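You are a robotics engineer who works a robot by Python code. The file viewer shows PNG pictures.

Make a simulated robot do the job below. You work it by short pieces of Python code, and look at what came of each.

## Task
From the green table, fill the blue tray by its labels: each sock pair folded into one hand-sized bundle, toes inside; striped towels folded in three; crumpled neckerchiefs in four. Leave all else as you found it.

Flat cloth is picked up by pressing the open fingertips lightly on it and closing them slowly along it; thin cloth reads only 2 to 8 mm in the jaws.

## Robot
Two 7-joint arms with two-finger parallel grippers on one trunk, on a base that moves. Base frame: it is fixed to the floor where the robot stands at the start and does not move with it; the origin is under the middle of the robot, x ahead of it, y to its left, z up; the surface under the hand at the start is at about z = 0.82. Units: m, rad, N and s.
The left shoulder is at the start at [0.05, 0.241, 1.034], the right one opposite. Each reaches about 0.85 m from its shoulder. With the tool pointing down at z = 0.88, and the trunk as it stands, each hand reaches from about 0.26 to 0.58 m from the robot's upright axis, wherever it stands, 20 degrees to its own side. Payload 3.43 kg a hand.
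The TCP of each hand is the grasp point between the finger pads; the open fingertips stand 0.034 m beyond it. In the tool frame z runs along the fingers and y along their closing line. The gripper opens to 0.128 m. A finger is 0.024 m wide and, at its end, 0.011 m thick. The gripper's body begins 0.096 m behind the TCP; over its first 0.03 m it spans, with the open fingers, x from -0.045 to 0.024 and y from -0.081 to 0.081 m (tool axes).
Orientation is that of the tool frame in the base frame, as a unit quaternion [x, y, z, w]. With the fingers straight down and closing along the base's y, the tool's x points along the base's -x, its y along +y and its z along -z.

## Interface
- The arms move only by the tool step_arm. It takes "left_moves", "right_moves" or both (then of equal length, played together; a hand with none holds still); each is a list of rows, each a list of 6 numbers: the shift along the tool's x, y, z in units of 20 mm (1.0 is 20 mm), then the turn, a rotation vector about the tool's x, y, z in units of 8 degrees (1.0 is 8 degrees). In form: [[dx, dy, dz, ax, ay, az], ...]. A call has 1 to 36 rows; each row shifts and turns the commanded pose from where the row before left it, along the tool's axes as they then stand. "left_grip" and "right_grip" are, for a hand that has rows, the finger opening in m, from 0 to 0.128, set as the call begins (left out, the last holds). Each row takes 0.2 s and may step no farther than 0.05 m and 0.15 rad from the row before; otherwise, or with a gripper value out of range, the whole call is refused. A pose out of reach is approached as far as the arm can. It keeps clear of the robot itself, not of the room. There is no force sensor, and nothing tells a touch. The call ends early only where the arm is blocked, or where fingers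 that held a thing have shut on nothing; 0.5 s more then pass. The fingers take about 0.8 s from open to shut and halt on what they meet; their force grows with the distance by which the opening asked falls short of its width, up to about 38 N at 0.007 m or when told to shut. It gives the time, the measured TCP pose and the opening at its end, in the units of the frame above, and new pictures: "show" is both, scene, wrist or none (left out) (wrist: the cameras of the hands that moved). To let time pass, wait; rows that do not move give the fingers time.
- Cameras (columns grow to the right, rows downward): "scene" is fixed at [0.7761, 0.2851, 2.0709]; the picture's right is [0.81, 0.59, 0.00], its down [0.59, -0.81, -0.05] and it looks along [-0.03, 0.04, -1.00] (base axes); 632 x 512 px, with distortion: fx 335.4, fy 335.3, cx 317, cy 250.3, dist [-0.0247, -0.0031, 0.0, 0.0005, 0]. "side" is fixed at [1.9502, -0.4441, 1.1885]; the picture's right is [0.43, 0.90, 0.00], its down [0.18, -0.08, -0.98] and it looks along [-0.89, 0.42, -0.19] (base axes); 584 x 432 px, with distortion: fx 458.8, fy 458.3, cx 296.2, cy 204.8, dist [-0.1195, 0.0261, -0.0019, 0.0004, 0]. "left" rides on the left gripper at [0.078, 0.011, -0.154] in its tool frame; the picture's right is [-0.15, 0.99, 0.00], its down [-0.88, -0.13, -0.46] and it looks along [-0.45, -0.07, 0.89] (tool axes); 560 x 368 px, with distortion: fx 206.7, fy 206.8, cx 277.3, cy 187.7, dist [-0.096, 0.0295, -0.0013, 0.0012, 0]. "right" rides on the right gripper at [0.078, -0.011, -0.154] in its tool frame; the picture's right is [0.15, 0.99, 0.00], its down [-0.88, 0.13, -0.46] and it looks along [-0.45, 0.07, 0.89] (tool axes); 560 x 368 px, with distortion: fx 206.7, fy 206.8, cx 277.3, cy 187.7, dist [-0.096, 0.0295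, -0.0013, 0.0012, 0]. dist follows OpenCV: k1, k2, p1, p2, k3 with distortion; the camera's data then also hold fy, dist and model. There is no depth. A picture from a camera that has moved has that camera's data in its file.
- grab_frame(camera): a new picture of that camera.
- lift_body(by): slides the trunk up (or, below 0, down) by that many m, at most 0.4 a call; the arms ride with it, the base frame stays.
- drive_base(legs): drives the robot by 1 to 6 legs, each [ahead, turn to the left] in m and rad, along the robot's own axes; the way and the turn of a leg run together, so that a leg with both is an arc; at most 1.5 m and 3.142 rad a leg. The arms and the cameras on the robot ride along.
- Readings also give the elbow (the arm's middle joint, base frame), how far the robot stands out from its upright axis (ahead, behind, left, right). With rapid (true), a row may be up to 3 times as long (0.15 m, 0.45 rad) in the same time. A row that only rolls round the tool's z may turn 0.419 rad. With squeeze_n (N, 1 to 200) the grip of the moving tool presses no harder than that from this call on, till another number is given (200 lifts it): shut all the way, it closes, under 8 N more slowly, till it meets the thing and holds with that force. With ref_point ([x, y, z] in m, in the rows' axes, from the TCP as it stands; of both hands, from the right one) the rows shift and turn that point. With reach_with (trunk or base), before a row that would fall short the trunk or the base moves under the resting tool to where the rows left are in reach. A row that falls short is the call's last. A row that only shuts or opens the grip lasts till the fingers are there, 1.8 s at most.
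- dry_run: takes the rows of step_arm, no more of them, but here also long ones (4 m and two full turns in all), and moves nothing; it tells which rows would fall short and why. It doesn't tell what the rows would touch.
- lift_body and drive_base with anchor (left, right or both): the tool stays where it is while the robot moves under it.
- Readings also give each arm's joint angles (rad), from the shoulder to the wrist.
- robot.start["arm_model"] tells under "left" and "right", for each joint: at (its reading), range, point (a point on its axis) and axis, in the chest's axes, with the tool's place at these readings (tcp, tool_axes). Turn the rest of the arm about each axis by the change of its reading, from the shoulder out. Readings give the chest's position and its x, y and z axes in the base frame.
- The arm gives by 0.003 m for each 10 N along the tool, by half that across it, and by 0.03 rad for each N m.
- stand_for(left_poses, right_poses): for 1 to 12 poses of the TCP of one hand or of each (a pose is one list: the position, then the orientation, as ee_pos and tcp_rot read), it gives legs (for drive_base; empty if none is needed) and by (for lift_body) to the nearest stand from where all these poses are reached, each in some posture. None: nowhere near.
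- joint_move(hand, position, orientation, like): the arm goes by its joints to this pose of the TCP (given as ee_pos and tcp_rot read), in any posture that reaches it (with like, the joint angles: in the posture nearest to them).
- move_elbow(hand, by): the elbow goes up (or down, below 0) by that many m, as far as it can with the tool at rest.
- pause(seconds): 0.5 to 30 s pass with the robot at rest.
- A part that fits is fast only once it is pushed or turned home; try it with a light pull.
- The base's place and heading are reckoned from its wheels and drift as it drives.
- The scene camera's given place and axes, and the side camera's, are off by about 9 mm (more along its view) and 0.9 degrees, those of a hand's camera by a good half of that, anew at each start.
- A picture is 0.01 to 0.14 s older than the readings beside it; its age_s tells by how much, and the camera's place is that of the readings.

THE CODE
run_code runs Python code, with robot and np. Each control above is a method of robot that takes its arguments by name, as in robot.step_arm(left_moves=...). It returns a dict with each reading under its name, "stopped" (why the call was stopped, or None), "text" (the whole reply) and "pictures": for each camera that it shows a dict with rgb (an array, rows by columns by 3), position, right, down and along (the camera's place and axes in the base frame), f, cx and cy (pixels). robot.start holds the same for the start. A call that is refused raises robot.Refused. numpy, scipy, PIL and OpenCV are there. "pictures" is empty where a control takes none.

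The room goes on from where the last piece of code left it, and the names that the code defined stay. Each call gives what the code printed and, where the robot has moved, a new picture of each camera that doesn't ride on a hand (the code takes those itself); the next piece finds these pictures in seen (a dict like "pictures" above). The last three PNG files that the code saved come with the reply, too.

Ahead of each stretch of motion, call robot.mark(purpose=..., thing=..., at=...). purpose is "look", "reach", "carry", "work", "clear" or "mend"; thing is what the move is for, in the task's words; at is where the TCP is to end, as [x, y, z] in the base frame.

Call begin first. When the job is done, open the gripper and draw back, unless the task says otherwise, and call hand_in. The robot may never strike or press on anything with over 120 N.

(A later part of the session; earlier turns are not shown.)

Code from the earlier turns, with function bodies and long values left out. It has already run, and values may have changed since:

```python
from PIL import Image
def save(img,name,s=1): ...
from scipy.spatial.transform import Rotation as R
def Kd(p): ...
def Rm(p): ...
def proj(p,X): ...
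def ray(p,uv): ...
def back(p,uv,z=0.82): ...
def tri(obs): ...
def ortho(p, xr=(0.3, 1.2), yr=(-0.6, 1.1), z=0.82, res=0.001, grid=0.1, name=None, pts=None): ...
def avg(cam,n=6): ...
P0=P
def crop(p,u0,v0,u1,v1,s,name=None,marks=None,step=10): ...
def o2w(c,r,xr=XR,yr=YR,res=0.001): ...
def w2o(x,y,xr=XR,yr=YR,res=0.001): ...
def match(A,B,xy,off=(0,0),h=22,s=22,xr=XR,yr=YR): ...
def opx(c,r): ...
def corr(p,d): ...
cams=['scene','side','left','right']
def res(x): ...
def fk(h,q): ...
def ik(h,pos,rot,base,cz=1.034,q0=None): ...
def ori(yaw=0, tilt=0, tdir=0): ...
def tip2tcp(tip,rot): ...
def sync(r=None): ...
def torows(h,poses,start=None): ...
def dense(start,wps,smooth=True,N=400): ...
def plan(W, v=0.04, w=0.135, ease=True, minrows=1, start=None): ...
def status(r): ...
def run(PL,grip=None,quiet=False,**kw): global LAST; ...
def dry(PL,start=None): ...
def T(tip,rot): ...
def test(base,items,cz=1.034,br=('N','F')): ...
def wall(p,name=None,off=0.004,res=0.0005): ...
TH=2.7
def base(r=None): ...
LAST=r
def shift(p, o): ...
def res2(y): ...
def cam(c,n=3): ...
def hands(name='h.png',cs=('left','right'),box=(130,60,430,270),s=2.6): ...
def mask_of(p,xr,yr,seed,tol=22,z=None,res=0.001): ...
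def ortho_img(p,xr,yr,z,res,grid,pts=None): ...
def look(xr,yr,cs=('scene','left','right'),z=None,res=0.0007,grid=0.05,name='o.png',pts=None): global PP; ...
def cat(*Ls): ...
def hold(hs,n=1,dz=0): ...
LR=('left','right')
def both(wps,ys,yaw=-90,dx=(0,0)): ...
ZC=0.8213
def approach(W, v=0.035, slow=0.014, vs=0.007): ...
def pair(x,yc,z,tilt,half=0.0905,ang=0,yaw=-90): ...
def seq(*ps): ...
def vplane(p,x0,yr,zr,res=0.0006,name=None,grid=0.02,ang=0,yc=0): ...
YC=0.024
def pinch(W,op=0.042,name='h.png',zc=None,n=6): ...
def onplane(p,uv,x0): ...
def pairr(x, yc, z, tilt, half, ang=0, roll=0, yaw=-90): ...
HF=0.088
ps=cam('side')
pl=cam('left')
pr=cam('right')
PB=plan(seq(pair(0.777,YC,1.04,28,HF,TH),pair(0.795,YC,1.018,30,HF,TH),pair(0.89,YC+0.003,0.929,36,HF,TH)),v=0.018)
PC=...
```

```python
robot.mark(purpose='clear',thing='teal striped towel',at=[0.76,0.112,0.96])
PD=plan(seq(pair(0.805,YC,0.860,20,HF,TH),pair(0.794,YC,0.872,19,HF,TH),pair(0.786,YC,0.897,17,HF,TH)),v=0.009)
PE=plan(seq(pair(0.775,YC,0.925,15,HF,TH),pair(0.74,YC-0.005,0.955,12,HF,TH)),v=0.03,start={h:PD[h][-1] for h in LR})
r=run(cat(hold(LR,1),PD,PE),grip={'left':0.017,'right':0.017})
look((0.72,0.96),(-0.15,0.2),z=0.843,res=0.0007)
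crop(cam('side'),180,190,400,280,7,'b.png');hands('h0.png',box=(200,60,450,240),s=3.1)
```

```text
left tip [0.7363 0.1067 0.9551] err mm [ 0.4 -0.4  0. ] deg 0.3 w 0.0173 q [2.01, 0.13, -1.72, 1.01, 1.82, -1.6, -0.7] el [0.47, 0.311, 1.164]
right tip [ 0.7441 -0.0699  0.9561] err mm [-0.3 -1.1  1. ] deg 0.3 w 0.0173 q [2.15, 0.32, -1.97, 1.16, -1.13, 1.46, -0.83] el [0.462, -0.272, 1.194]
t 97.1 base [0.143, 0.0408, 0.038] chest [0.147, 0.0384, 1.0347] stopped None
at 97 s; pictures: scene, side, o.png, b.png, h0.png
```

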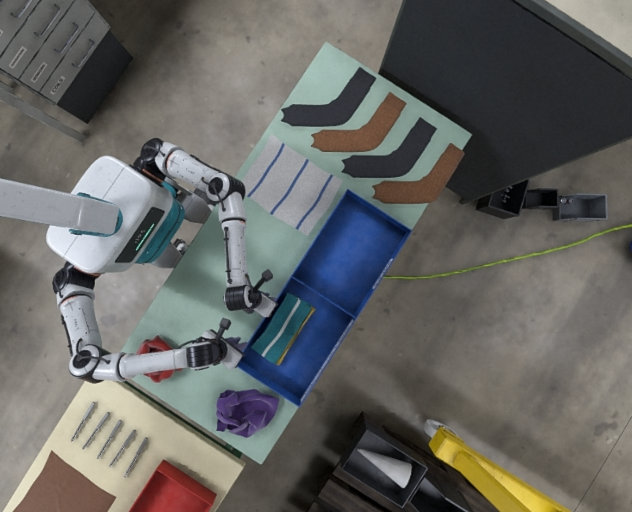

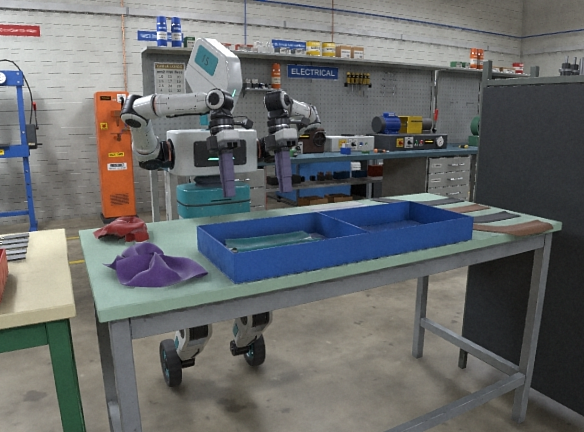

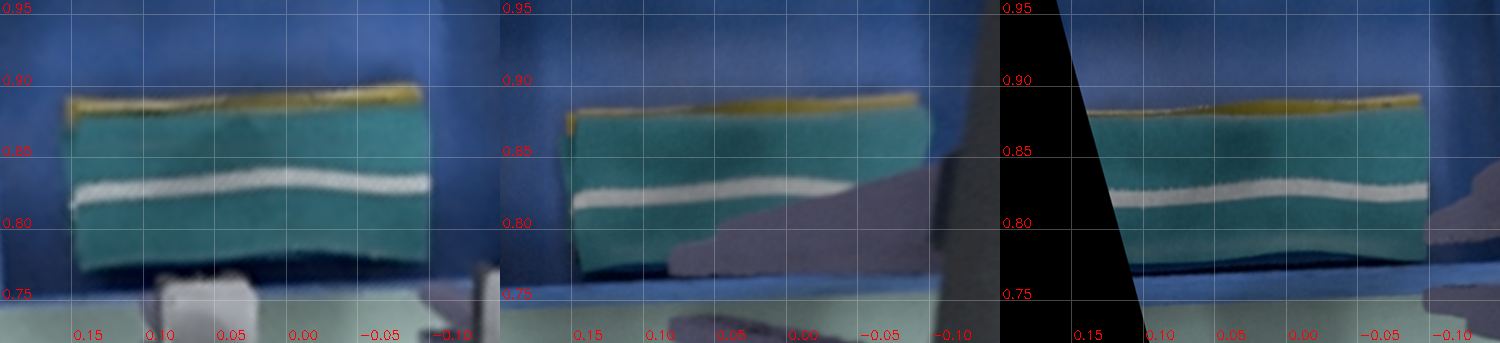

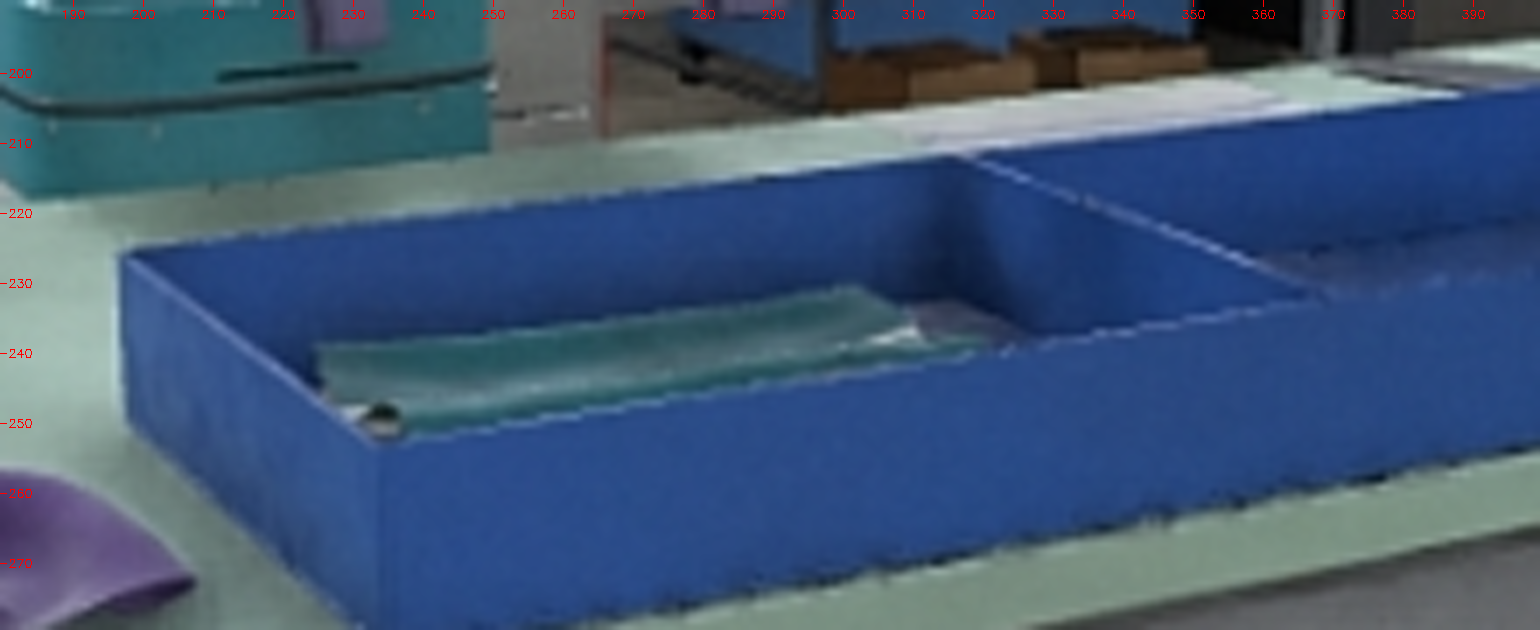

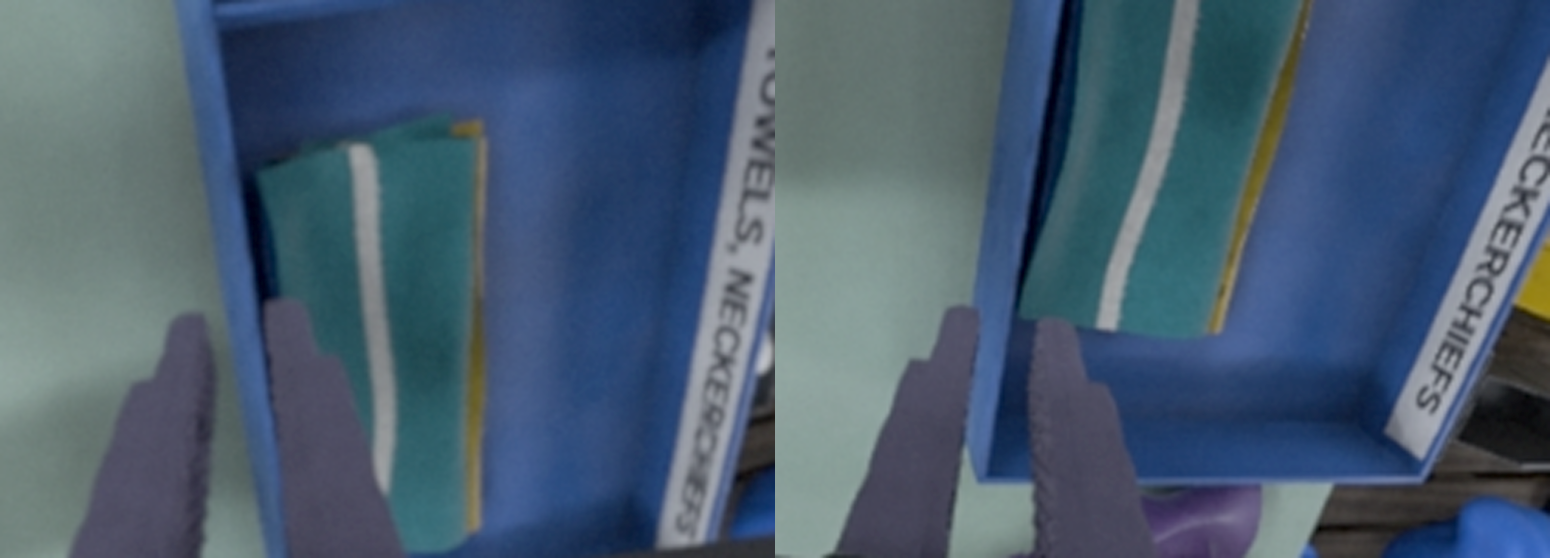

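```python
def gam(im,g=0.7): return (255*(im/255.)**g).astype(np.uint8)
a=crop(P0['right'],35,100,165,225,7);b=crop(P0['scene'],125,328,195,392,13.67)
n_=min(a.shape[0],b.shape[0]);Image.fromarray(gam(np.hstack([a[:n_],b[:n_]]))).save('a.png')
a=crop(P0['scene'],208,380,288,445,11);b=crop(P0['side'],88,205,215,295,7.94)
n_=min(a.shape[0],b.shape[0]);Image.fromarray(gam(np.hstack([a[:n_],b[:n_]]))).save('b.png')
```

```text
at 97 s; pictures: a.png, b.png
```

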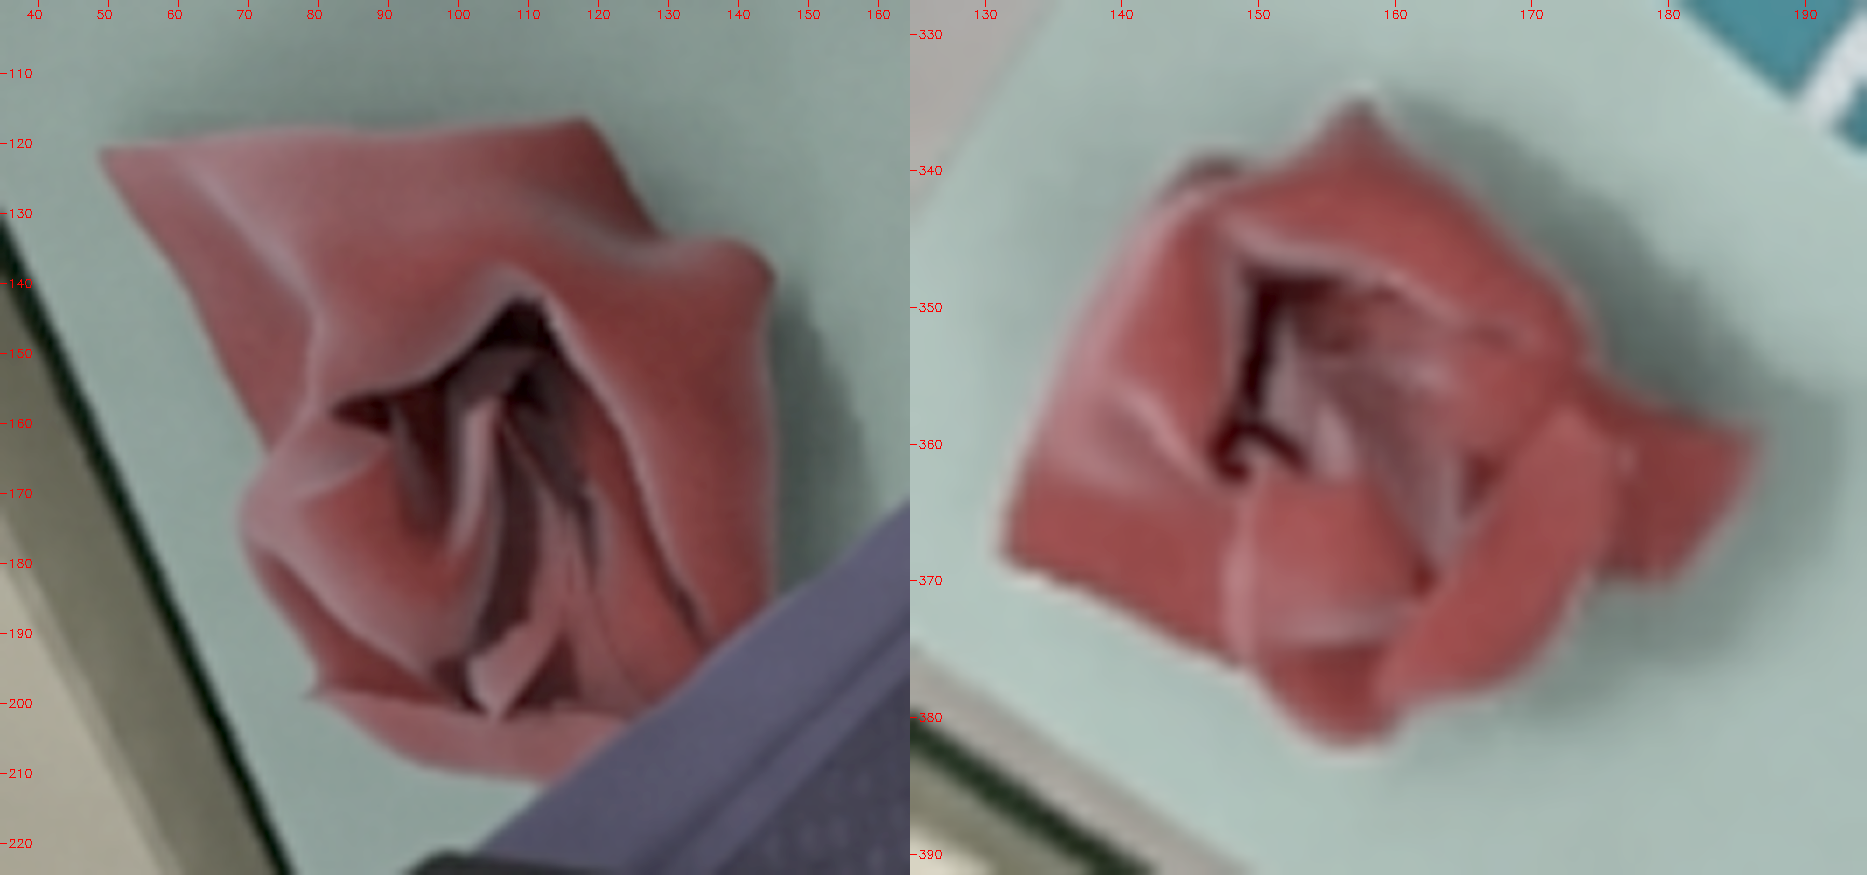

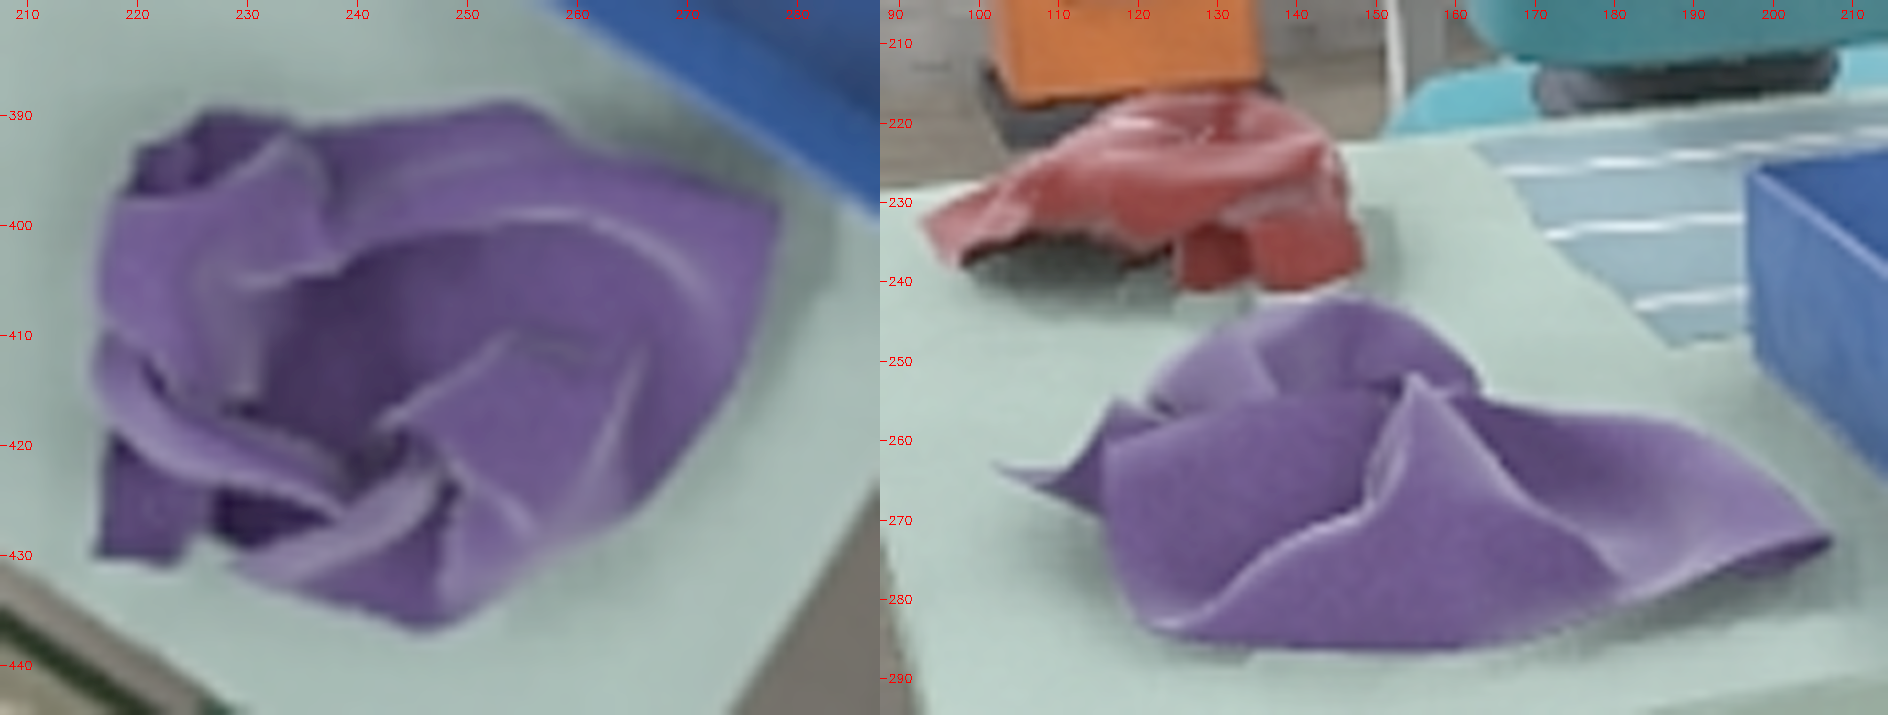

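```python
robot.mark(purpose='reach',thing='red neckerchief',at=[0.53,-0.36,0.99])
PL=plan({'right':[T([0.68,-0.22,0.965],ori(-90,5)),T([0.55,-0.385,0.955],ori(-90))]},v=0.045);dry(PL)
r=run(PL,grip={'right':0.04})
pr=cam('right',4);save(gam(pr['rgb'][:280]),'r.png',3)
look((0.38,0.68),(-0.5,-0.22),cs=('scene','right'),z=0.825,res=0.0004)
```

```text
every row is in reach
left tip [0.7364 0.1067 0.9549] err mm [ 0.5 -0.3 -0.1] deg 0.2 w 0.0173 q [2.01, 0.13, -1.72, 1.0, 1.82, -1.6, -0.7] el [0.47, 0.311, 1.163]
right tip [ 0.5498 -0.3849  0.9557] err mm [-0.3  0.1  0.7] deg 0.3 w 0.0403 q [2.5, 1.26, -2.08, 1.69, -1.26, 1.92, -1.13] el [0.288, -0.488, 1.117]
t 99.6 base [0.143, 0.0408, 0.038] chest [0.1471, 0.0385, 1.0337] stopped None
at 100 s; pictures: scene, side, r.png, o.png
```

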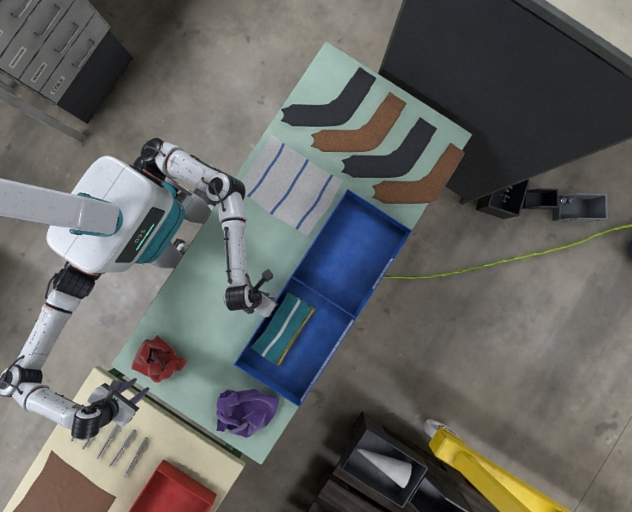

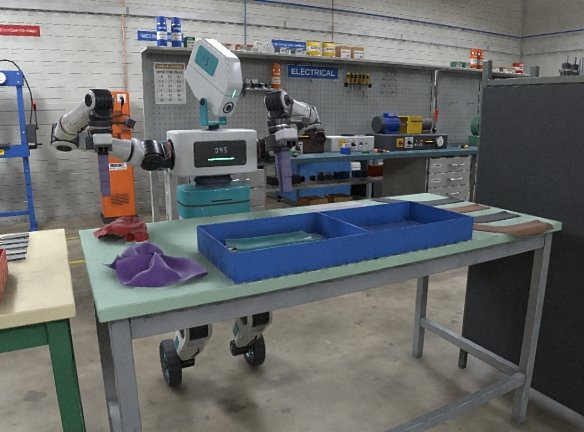

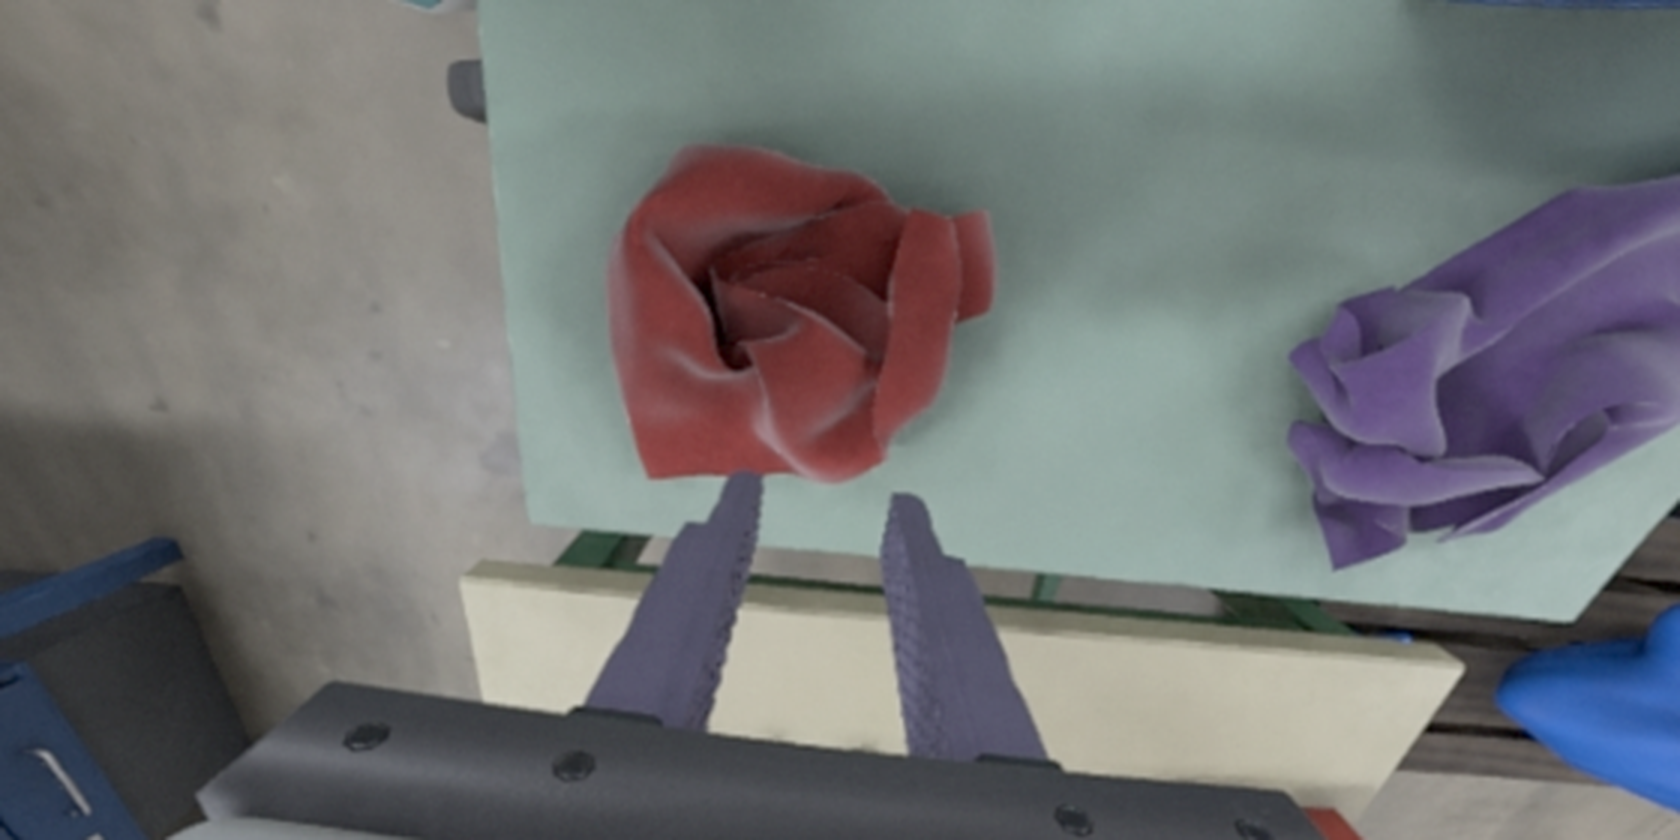

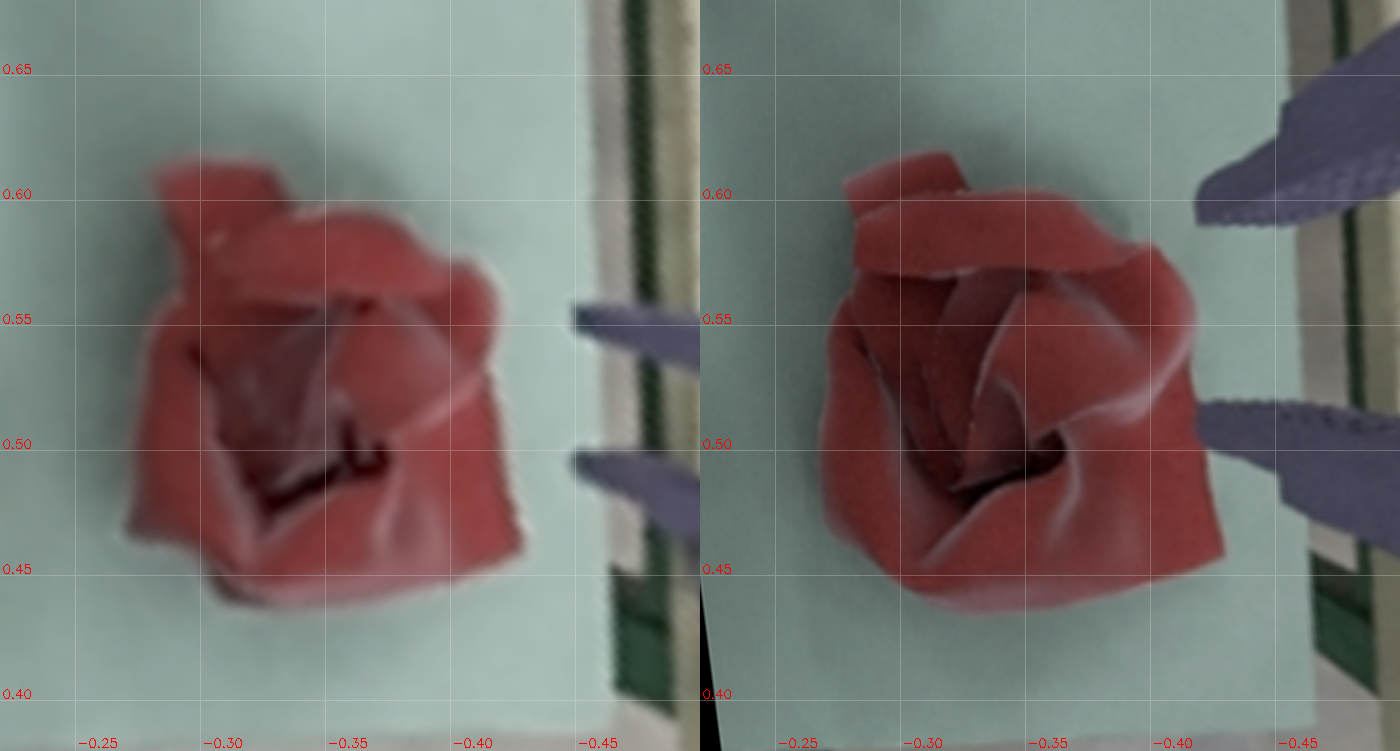

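```python
def dirv(az): return np.array([np.cos(np.radians(az)),np.sin(np.radians(az)),0])
def tip(h,r=None):
    r=r or LAST;return np.array(r[h+'_ee_pos'])+R.from_quat(r[h+'_tcp_rot']).apply([0,0,.034])
c1=np.array([0.4585,-0.430,0]);g=c1+dirv(56)*0.033
robot.mark(purpose='reach',thing='red neckerchief',at=[float(g[0]),float(g[1]),0.853])
W={'right':[T([g[0]+0.005,g[1],0.895],ori(-42)),T([g[0],g[1],ZC-0.003],ori(-34))],
   'left':[T([0.60,0.26,0.985],ori(-90,5)),T([0.56,0.30,0.975],ori(-90))]}
PL=approach(W,v=0.04);dry(PL)
r=run(PL,grip={'right':0.04});hands(cs=('right',),box=(160,70,400,250),s=4)
for p_,ro in [([0.55,0.10,1.27],ori(0,50,90)),([0.55,0.05,1.27],ori(0,60,90)),([0.56,0.05,1.27],ori(-34,55,56)),([0.55,-0.25,0.84],ori(0,10,90))]:
    print(p_,ik('right',*T(p_,ro),base(),q0=r['right_joint angles']))
```

```text
every row is in reach
left tip [0.5597 0.2996 0.9747] err mm [-0.4 -0.4 -0.3] deg 0.3 w 0.0173 q [2.17, 0.86, -1.68, 1.73, 2.01, -1.84, -0.69] el [0.363, 0.509, 1.155]
right tip [ 0.4771 -0.403   0.8216] err mm [ 0.2 -0.2  3.3] deg 0.4 w 0.0405 q [2.34, 1.68, -2.09, 2.08, -1.52, 1.83, -2.1] el [0.208, -0.511, 1.015]
t 102.5 base [0.143, 0.0408, 0.038] chest [0.1468, 0.0387, 1.0348] stopped None
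[0.55, 0.1, 1.27] (array([ 2.34079203,  0.36784511, -1.38213578,  1.07801214, -0.61491672,
        1.48540551, -1.98938878]), np.float64(0.00016480394811217196))
[0.55, 0.05, 1.27] (array([ 2.27637926,  0.62437732, -1.37916919,  1.31470885, -0.52948496,
        1.3340538 , -2.0401708 ]), np.float64(0.00010343125020723357))
[0.56, 0.05, 1.27] (array([ 2.57069103,  0.63864903, -1.52580147,  1.5715895 , -0.90367789,
        1.19386053, -1.310256  ]), np.float64(6.963793304103189e-05))
[0.55, -0.25, 0.84] (array([ 2.14734295,  1.24287614, -2.00242821,  1.98928665, -1.23204692,
        1.48937535, -2.40213879]), np.float64(4.555086666194454e-05))
at 103 s; pictures: scene, side, h.png
```

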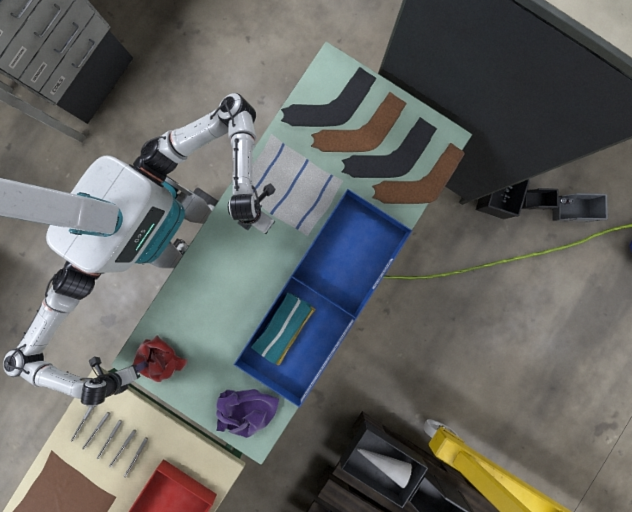

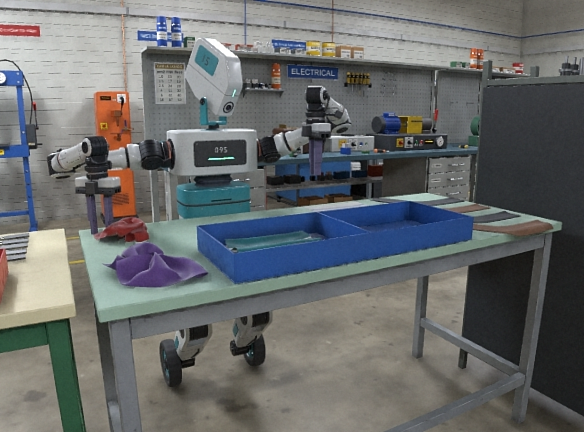

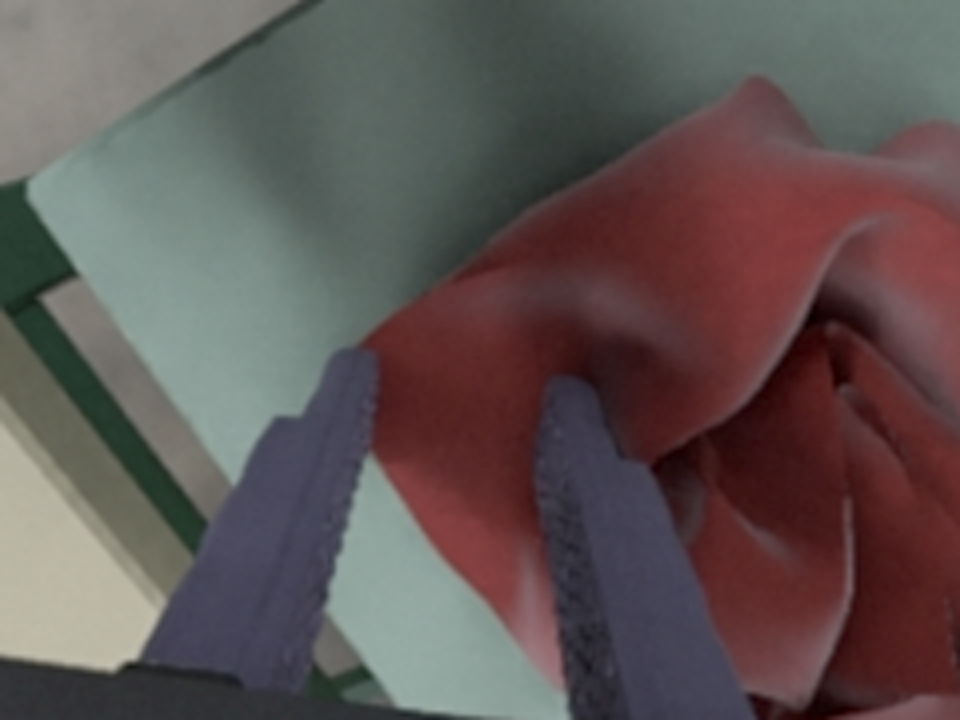

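```python
r=run(hold(['right'],6),grip={'right':0},squeeze_n=25);hands(cs=('right',),box=(160,70,400,250),s=3)
if r['right_width']>0.001:
    robot.mark(purpose='work',thing='red neckerchief',at=[0.55,0.02,1.29])
    PL=plan({'right':[T([0.485,-0.385,0.92],ori(-32,5,58)),T([0.51,-0.31,1.10],ori(-22,25,68)),T([0.54,-0.15,1.25],ori(-8,48,82)),T([0.55,0.03,1.275],ori(0,55,90))]},v=0.04);dry(PL)
    r=run(PL)
    crop(cam('side'),160,50,340,240,5,'b.png');save(gam(cam('right')['rgb'][:280]),'r.png',2)
```

```text
left tip [0.5595 0.2997 0.9749] err mm [-0.6 -0.3 -0.1] deg 0.3 w 0.0173 q [2.17, 0.86, -1.68, 1.73, 2.02, -1.84, -0.69] el [0.363, 0.509, 1.155]
right tip [ 0.4775 -0.4028  0.822 ] err mm [ 0.4 -0.3  3.7] deg 0.3 w 0.0022 q [2.33, 1.69, -2.08, 2.08, -1.52, 1.83, -2.1] el [0.207, -0.511, 1.014]
t 105.5 base [0.143, 0.0408, 0.038] chest [0.1467, 0.0387, 1.0347] stopped None
every row is in reach
left tip [0.5599 0.2994 0.9749] err mm [-0.2 -0.6 -0.1] deg 0.3 w 0.0173 q [2.17, 0.86, -1.68, 1.73, 2.02, -1.85, -0.69] el [0.363, 0.508, 1.1551]
right tip [0.5494 0.03   1.2754] err mm [-0.6 -0.   0.4] deg 0.0 w 0.002 q [2.49, 0.59, -1.68, 1.2, -0.33, 1.42, -2.17] el [0.375, -0.352, 1.246]
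t 109.8 base [0.143, 0.0408, 0.038] chest [0.147, 0.0383, 1.0338] stopped None
at 114 s; pictures: scene, side, h.png, b.png, r.png
```

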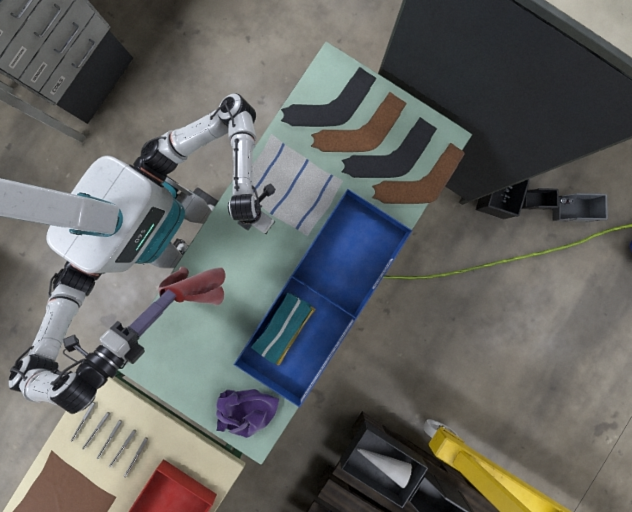

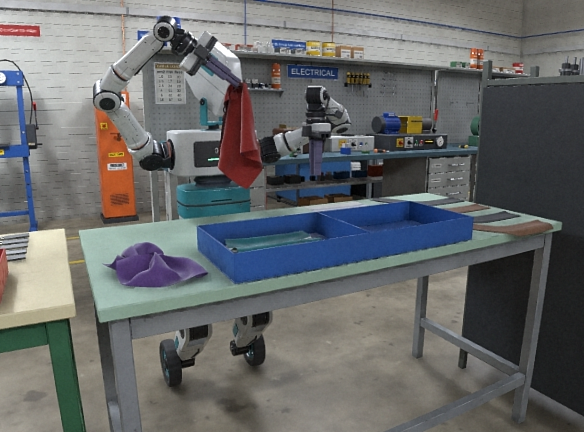

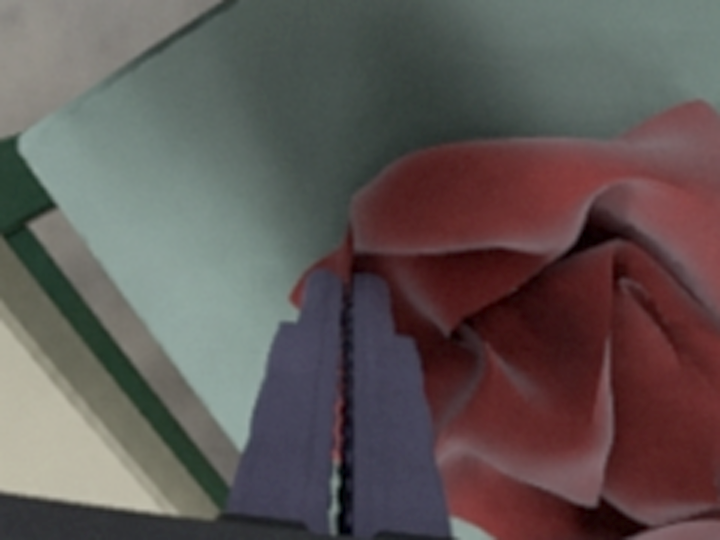

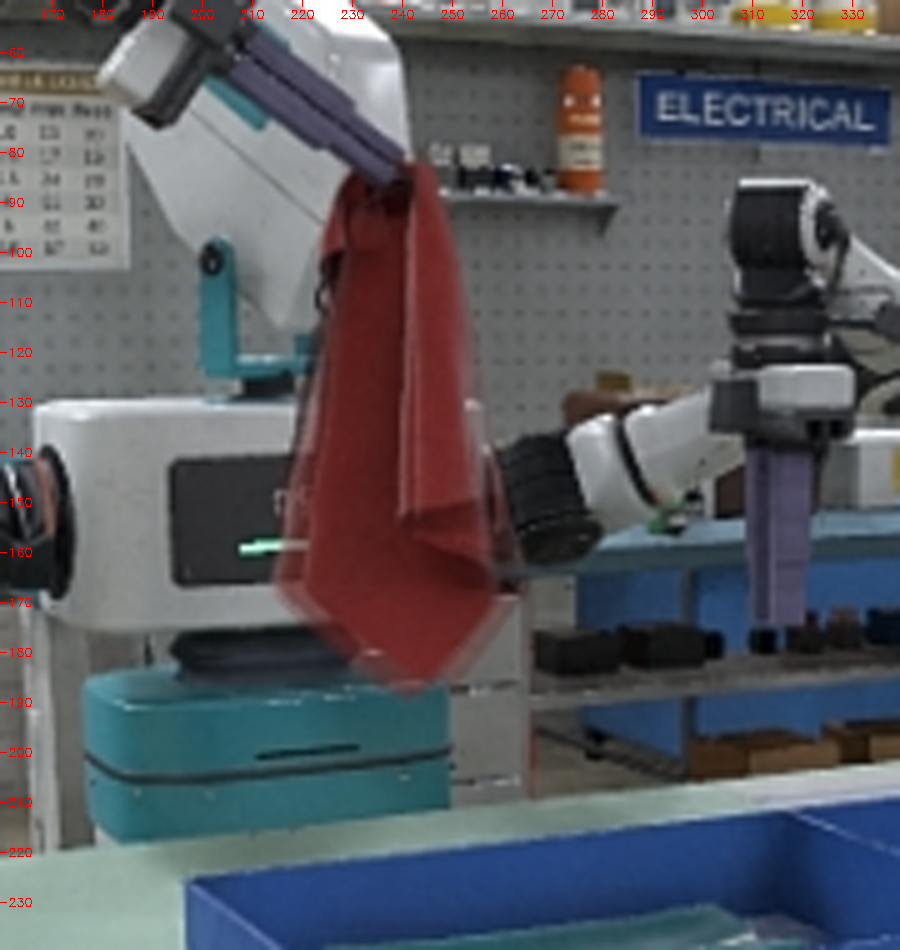

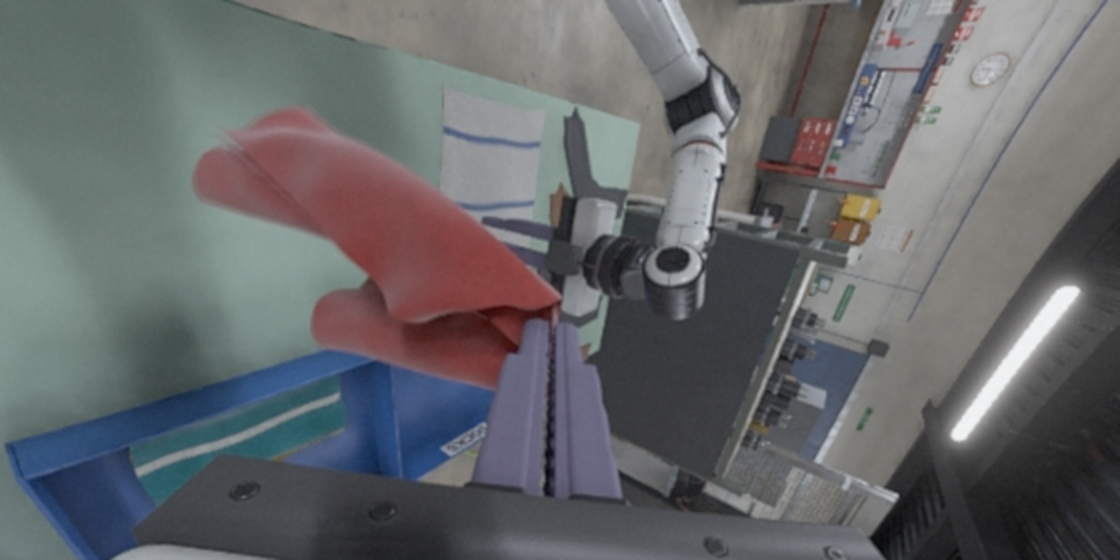

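```python
status(LAST)
PP={c:cam(c,1) for c in cams}
a=crop(PP['side'],195,65,285,200,7);b=crop(PP['scene'],145,245,245,325,9)
H=max(a.shape[0],b.shape[0]);pad=lambda im:np.vstack([im,np.zeros((H-im.shape[0],im.shape[1],3),np.uint8)])
Image.fromarray(gam(np.hstack([pad(a),pad(b)]))).save('b.png')
Image.fromarray(gam(crop(PP['right'],80,30,310,220,5))).save('r.png')
save(gam(PP['left']['rgb']),'l.png',1.6)
```

```text
left tip [0.5599 0.2994 0.9749] err mm [-0.2 -0.6 -0.1] deg 0.3 w 0.0173 q [2.17, 0.86, -1.68, 1.73, 2.02, -1.85, -0.69] el [0.363, 0.508, 1.1551]
right tip [0.5494 0.03   1.2754] err mm [-0.6 -0.   0.4] deg 0.0 w 0.002 q [2.49, 0.59, -1.68, 1.2, -0.33, 1.42, -2.17] el [0.375, -0.352, 1.246]
t 109.8 base [0.143, 0.0408, 0.038] chest [0.147, 0.0383, 1.0338] stopped None
at 115 s; pictures: b.png, r.png, l.png
```

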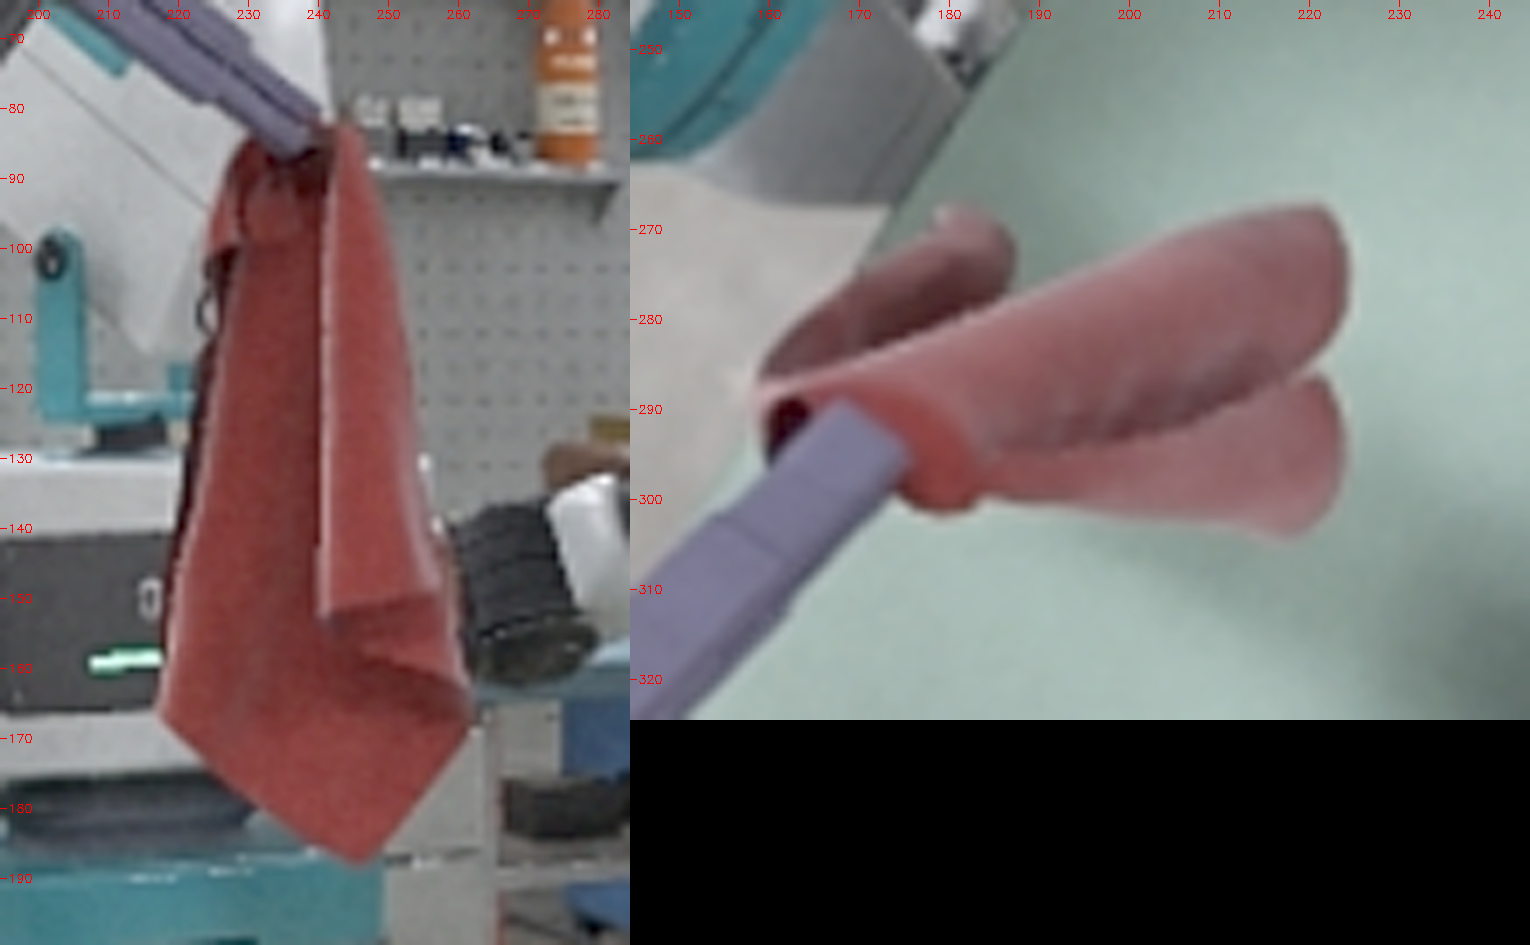

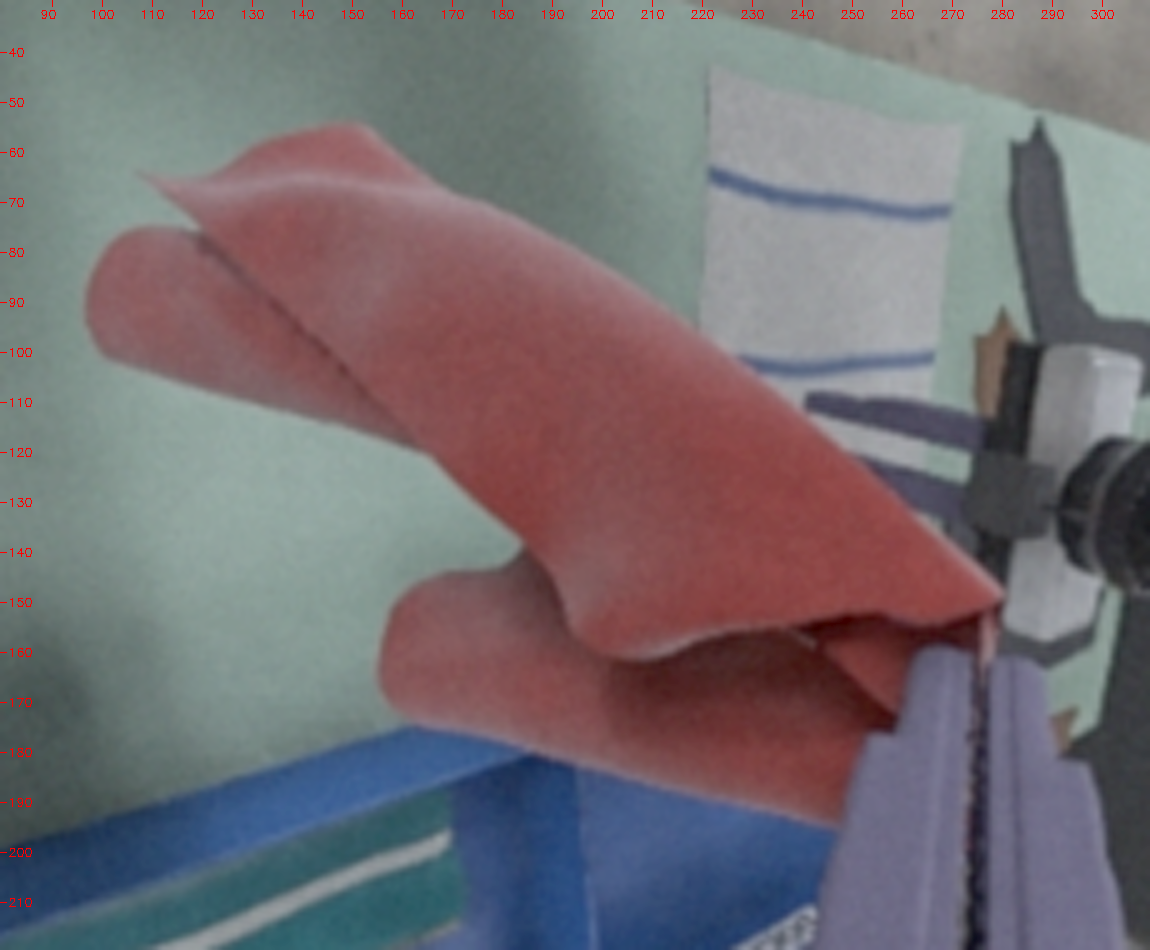

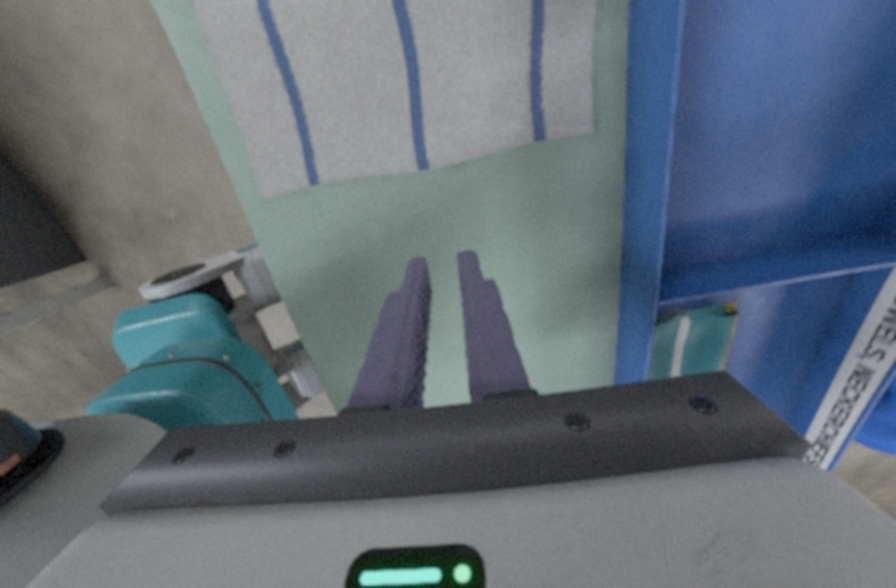

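```python
ps,pc,pr=PP['side'],PP['scene'],PP['right']
print('C2',tri([(ps,(241,152.5)),(pc,(218,304)),(pr,(157,168))]))
print('C2b',tri([(ps,(241,152.5)),(pc,(218,304))]))
print('C3',onplane(ps,(245.5,188.5),0.55))
print('C4',tri([(ps,(218.5,152)),(pr,(107,64))]))
for z in (1.04,1.06,1.08): print(z,back(pr,[(107,64),(120,66),(140,66),(150,55),(97,90)],z).round(3).tolist(),back(pc,[(179,268),(187,273),(221,268),(224,280),(222,287),(218,304)],z).round(3).tolist())
print(pr['position'])
```

```text
C2 (array([0.61754182, 0.01534544, 1.063903  ]), [array([1.2, 0.6]), array([-1.6, -0.1]), array([-0.2,  1.8])])
C2b (array([0.62032568, 0.01454938, 1.06500934]), [array([1.2, 0.3]), array([-1.1,  0.7])])
C3 [0.55       0.04805288 0.94142902]
C4 (array([ 0.47505385, -0.02202968,  1.05644115]), [array([-1.4,  0.4]), array([4.9, 1.7])])
1.04 [[0.474, -0.022, 1.04], [0.474, -0.007, 1.04], [0.471, 0.018, 1.04], [0.456, 0.033, 1.04], [0.505, -0.037, 1.04]] [[0.453, 0.032, 1.04], [0.482, 0.034, 1.04], [0.56, 0.108, 1.04], [0.589, 0.083, 1.04], [0.597, 0.062, 1.04], [0.618, 0.012, 1.04]]
1.06 [[0.474, -0.028, 1.06], [0.474, -0.015, 1.06], [0.471, 0.009, 1.06], [0.457, 0.023, 1.06], [0.503, -0.043, 1.06]] [[0.459, 0.037, 1.06], [0.488, 0.039, 1.06], [0.564, 0.112, 1.06], [0.593, 0.087, 1.06], [0.601, 0.066, 1.06], [0.621, 0.017, 1.06]]
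1.08 [[0.474, -0.034, 1.08], [0.474, -0.022, 1.08], [0.471, 0.0, 1.08], [0.458, 0.013, 1.08], [0.501, -0.048, 1.08]] [[0.465, 0.042, 1.08], [0.494, 0.043, 1.08], [0.568, 0.115, 1.08], [0.597, 0.091, 1.08], [0.604, 0.07, 1.08], [0.624, 0.022, 1.08]]
[ 0.47257433 -0.12832941  1.3770494 ]
at 115 s; pictures: none, as the robot has not moved
```

```python
def Rz(a): return R.from_euler('z',a,degrees=True)
R0=ori(0,55,90)
for psi,tl,p_ in [(-120,55,[0.635,-0.04,1.25]),(-120,50,[0.64,-0.08,1.23]),(-110,55,[0.64,-0.06,1.23]),(-135,50,[0.64,-0.1,1.22])]:
    ro=Rz(psi)*ori(0,tl,90);q,e=ik('right',*T(p_,ro),base(),q0=[2.3,0.3,-1.8,1.4,-1.3,1.5,-0.5])
    c4=np.array(p_)+Rz(psi).apply([-0.075,-0.057,-0.218]);az=psi+90
    ql,el=ik('left',*T(c4+dirv(az)*0.03+[0,0,0.01],ori(az,65,az)),base(),q0=LAST['left_joint angles'])
    ql2,el2=ik('left',*T(c4-dirv(az)*0.05+[0,0,0.04],ori(az,65,az)),base(),q0=LAST['left_joint angles'])
    print(psi,np.round(q,2),round(e,3),c4.round(3),np.round(ql,2),round(el,3),np.round(ql2,2),round(el2,3))
```

```text
-120 [ 2.74  0.05 -1.84  1.25 -1.41  1.83 -0.11] 0.0 [0.623 0.053 1.032] [ 1.65  0.59 -1.18  2.24  0.88 -1.35  1.12] 0.0 [ 1.88  0.77 -1.16  2.44  1.14 -1.36  1.23] 0.0
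-120 [ 2.71  0.19 -1.85  1.34 -1.39  1.82 -0.12] 0.0 [0.628 0.013 1.012] [ 1.58  0.44 -1.2   2.19  0.75 -1.4   1.15] 0.0 [ 1.75  0.57 -1.14  2.41  0.97 -1.49  1.28] 0.0
-110 [ 2.72  0.26 -1.79  1.51 -1.45  1.71 -0.14] 0.0 [0.612 0.03  1.012] [ 1.65  0.38 -1.25  2.24  0.72 -1.63  1.35] 0.0 [ 1.85  0.42 -1.17  2.44  0.98 -1.76  1.53] 0.0
-135 [ 2.68  0.08 -1.94  1.22 -1.37  1.94  0.01] 0.0 [ 0.653 -0.007  1.002] [ 1.49  0.51 -1.17  2.04  0.92 -1.06  0.8 ] 0.0 [ 1.65  0.75 -1.17  2.27  1.1  -1.05  0.87] 0.0
at 115 s; pictures: none, as the robot has not moved
```

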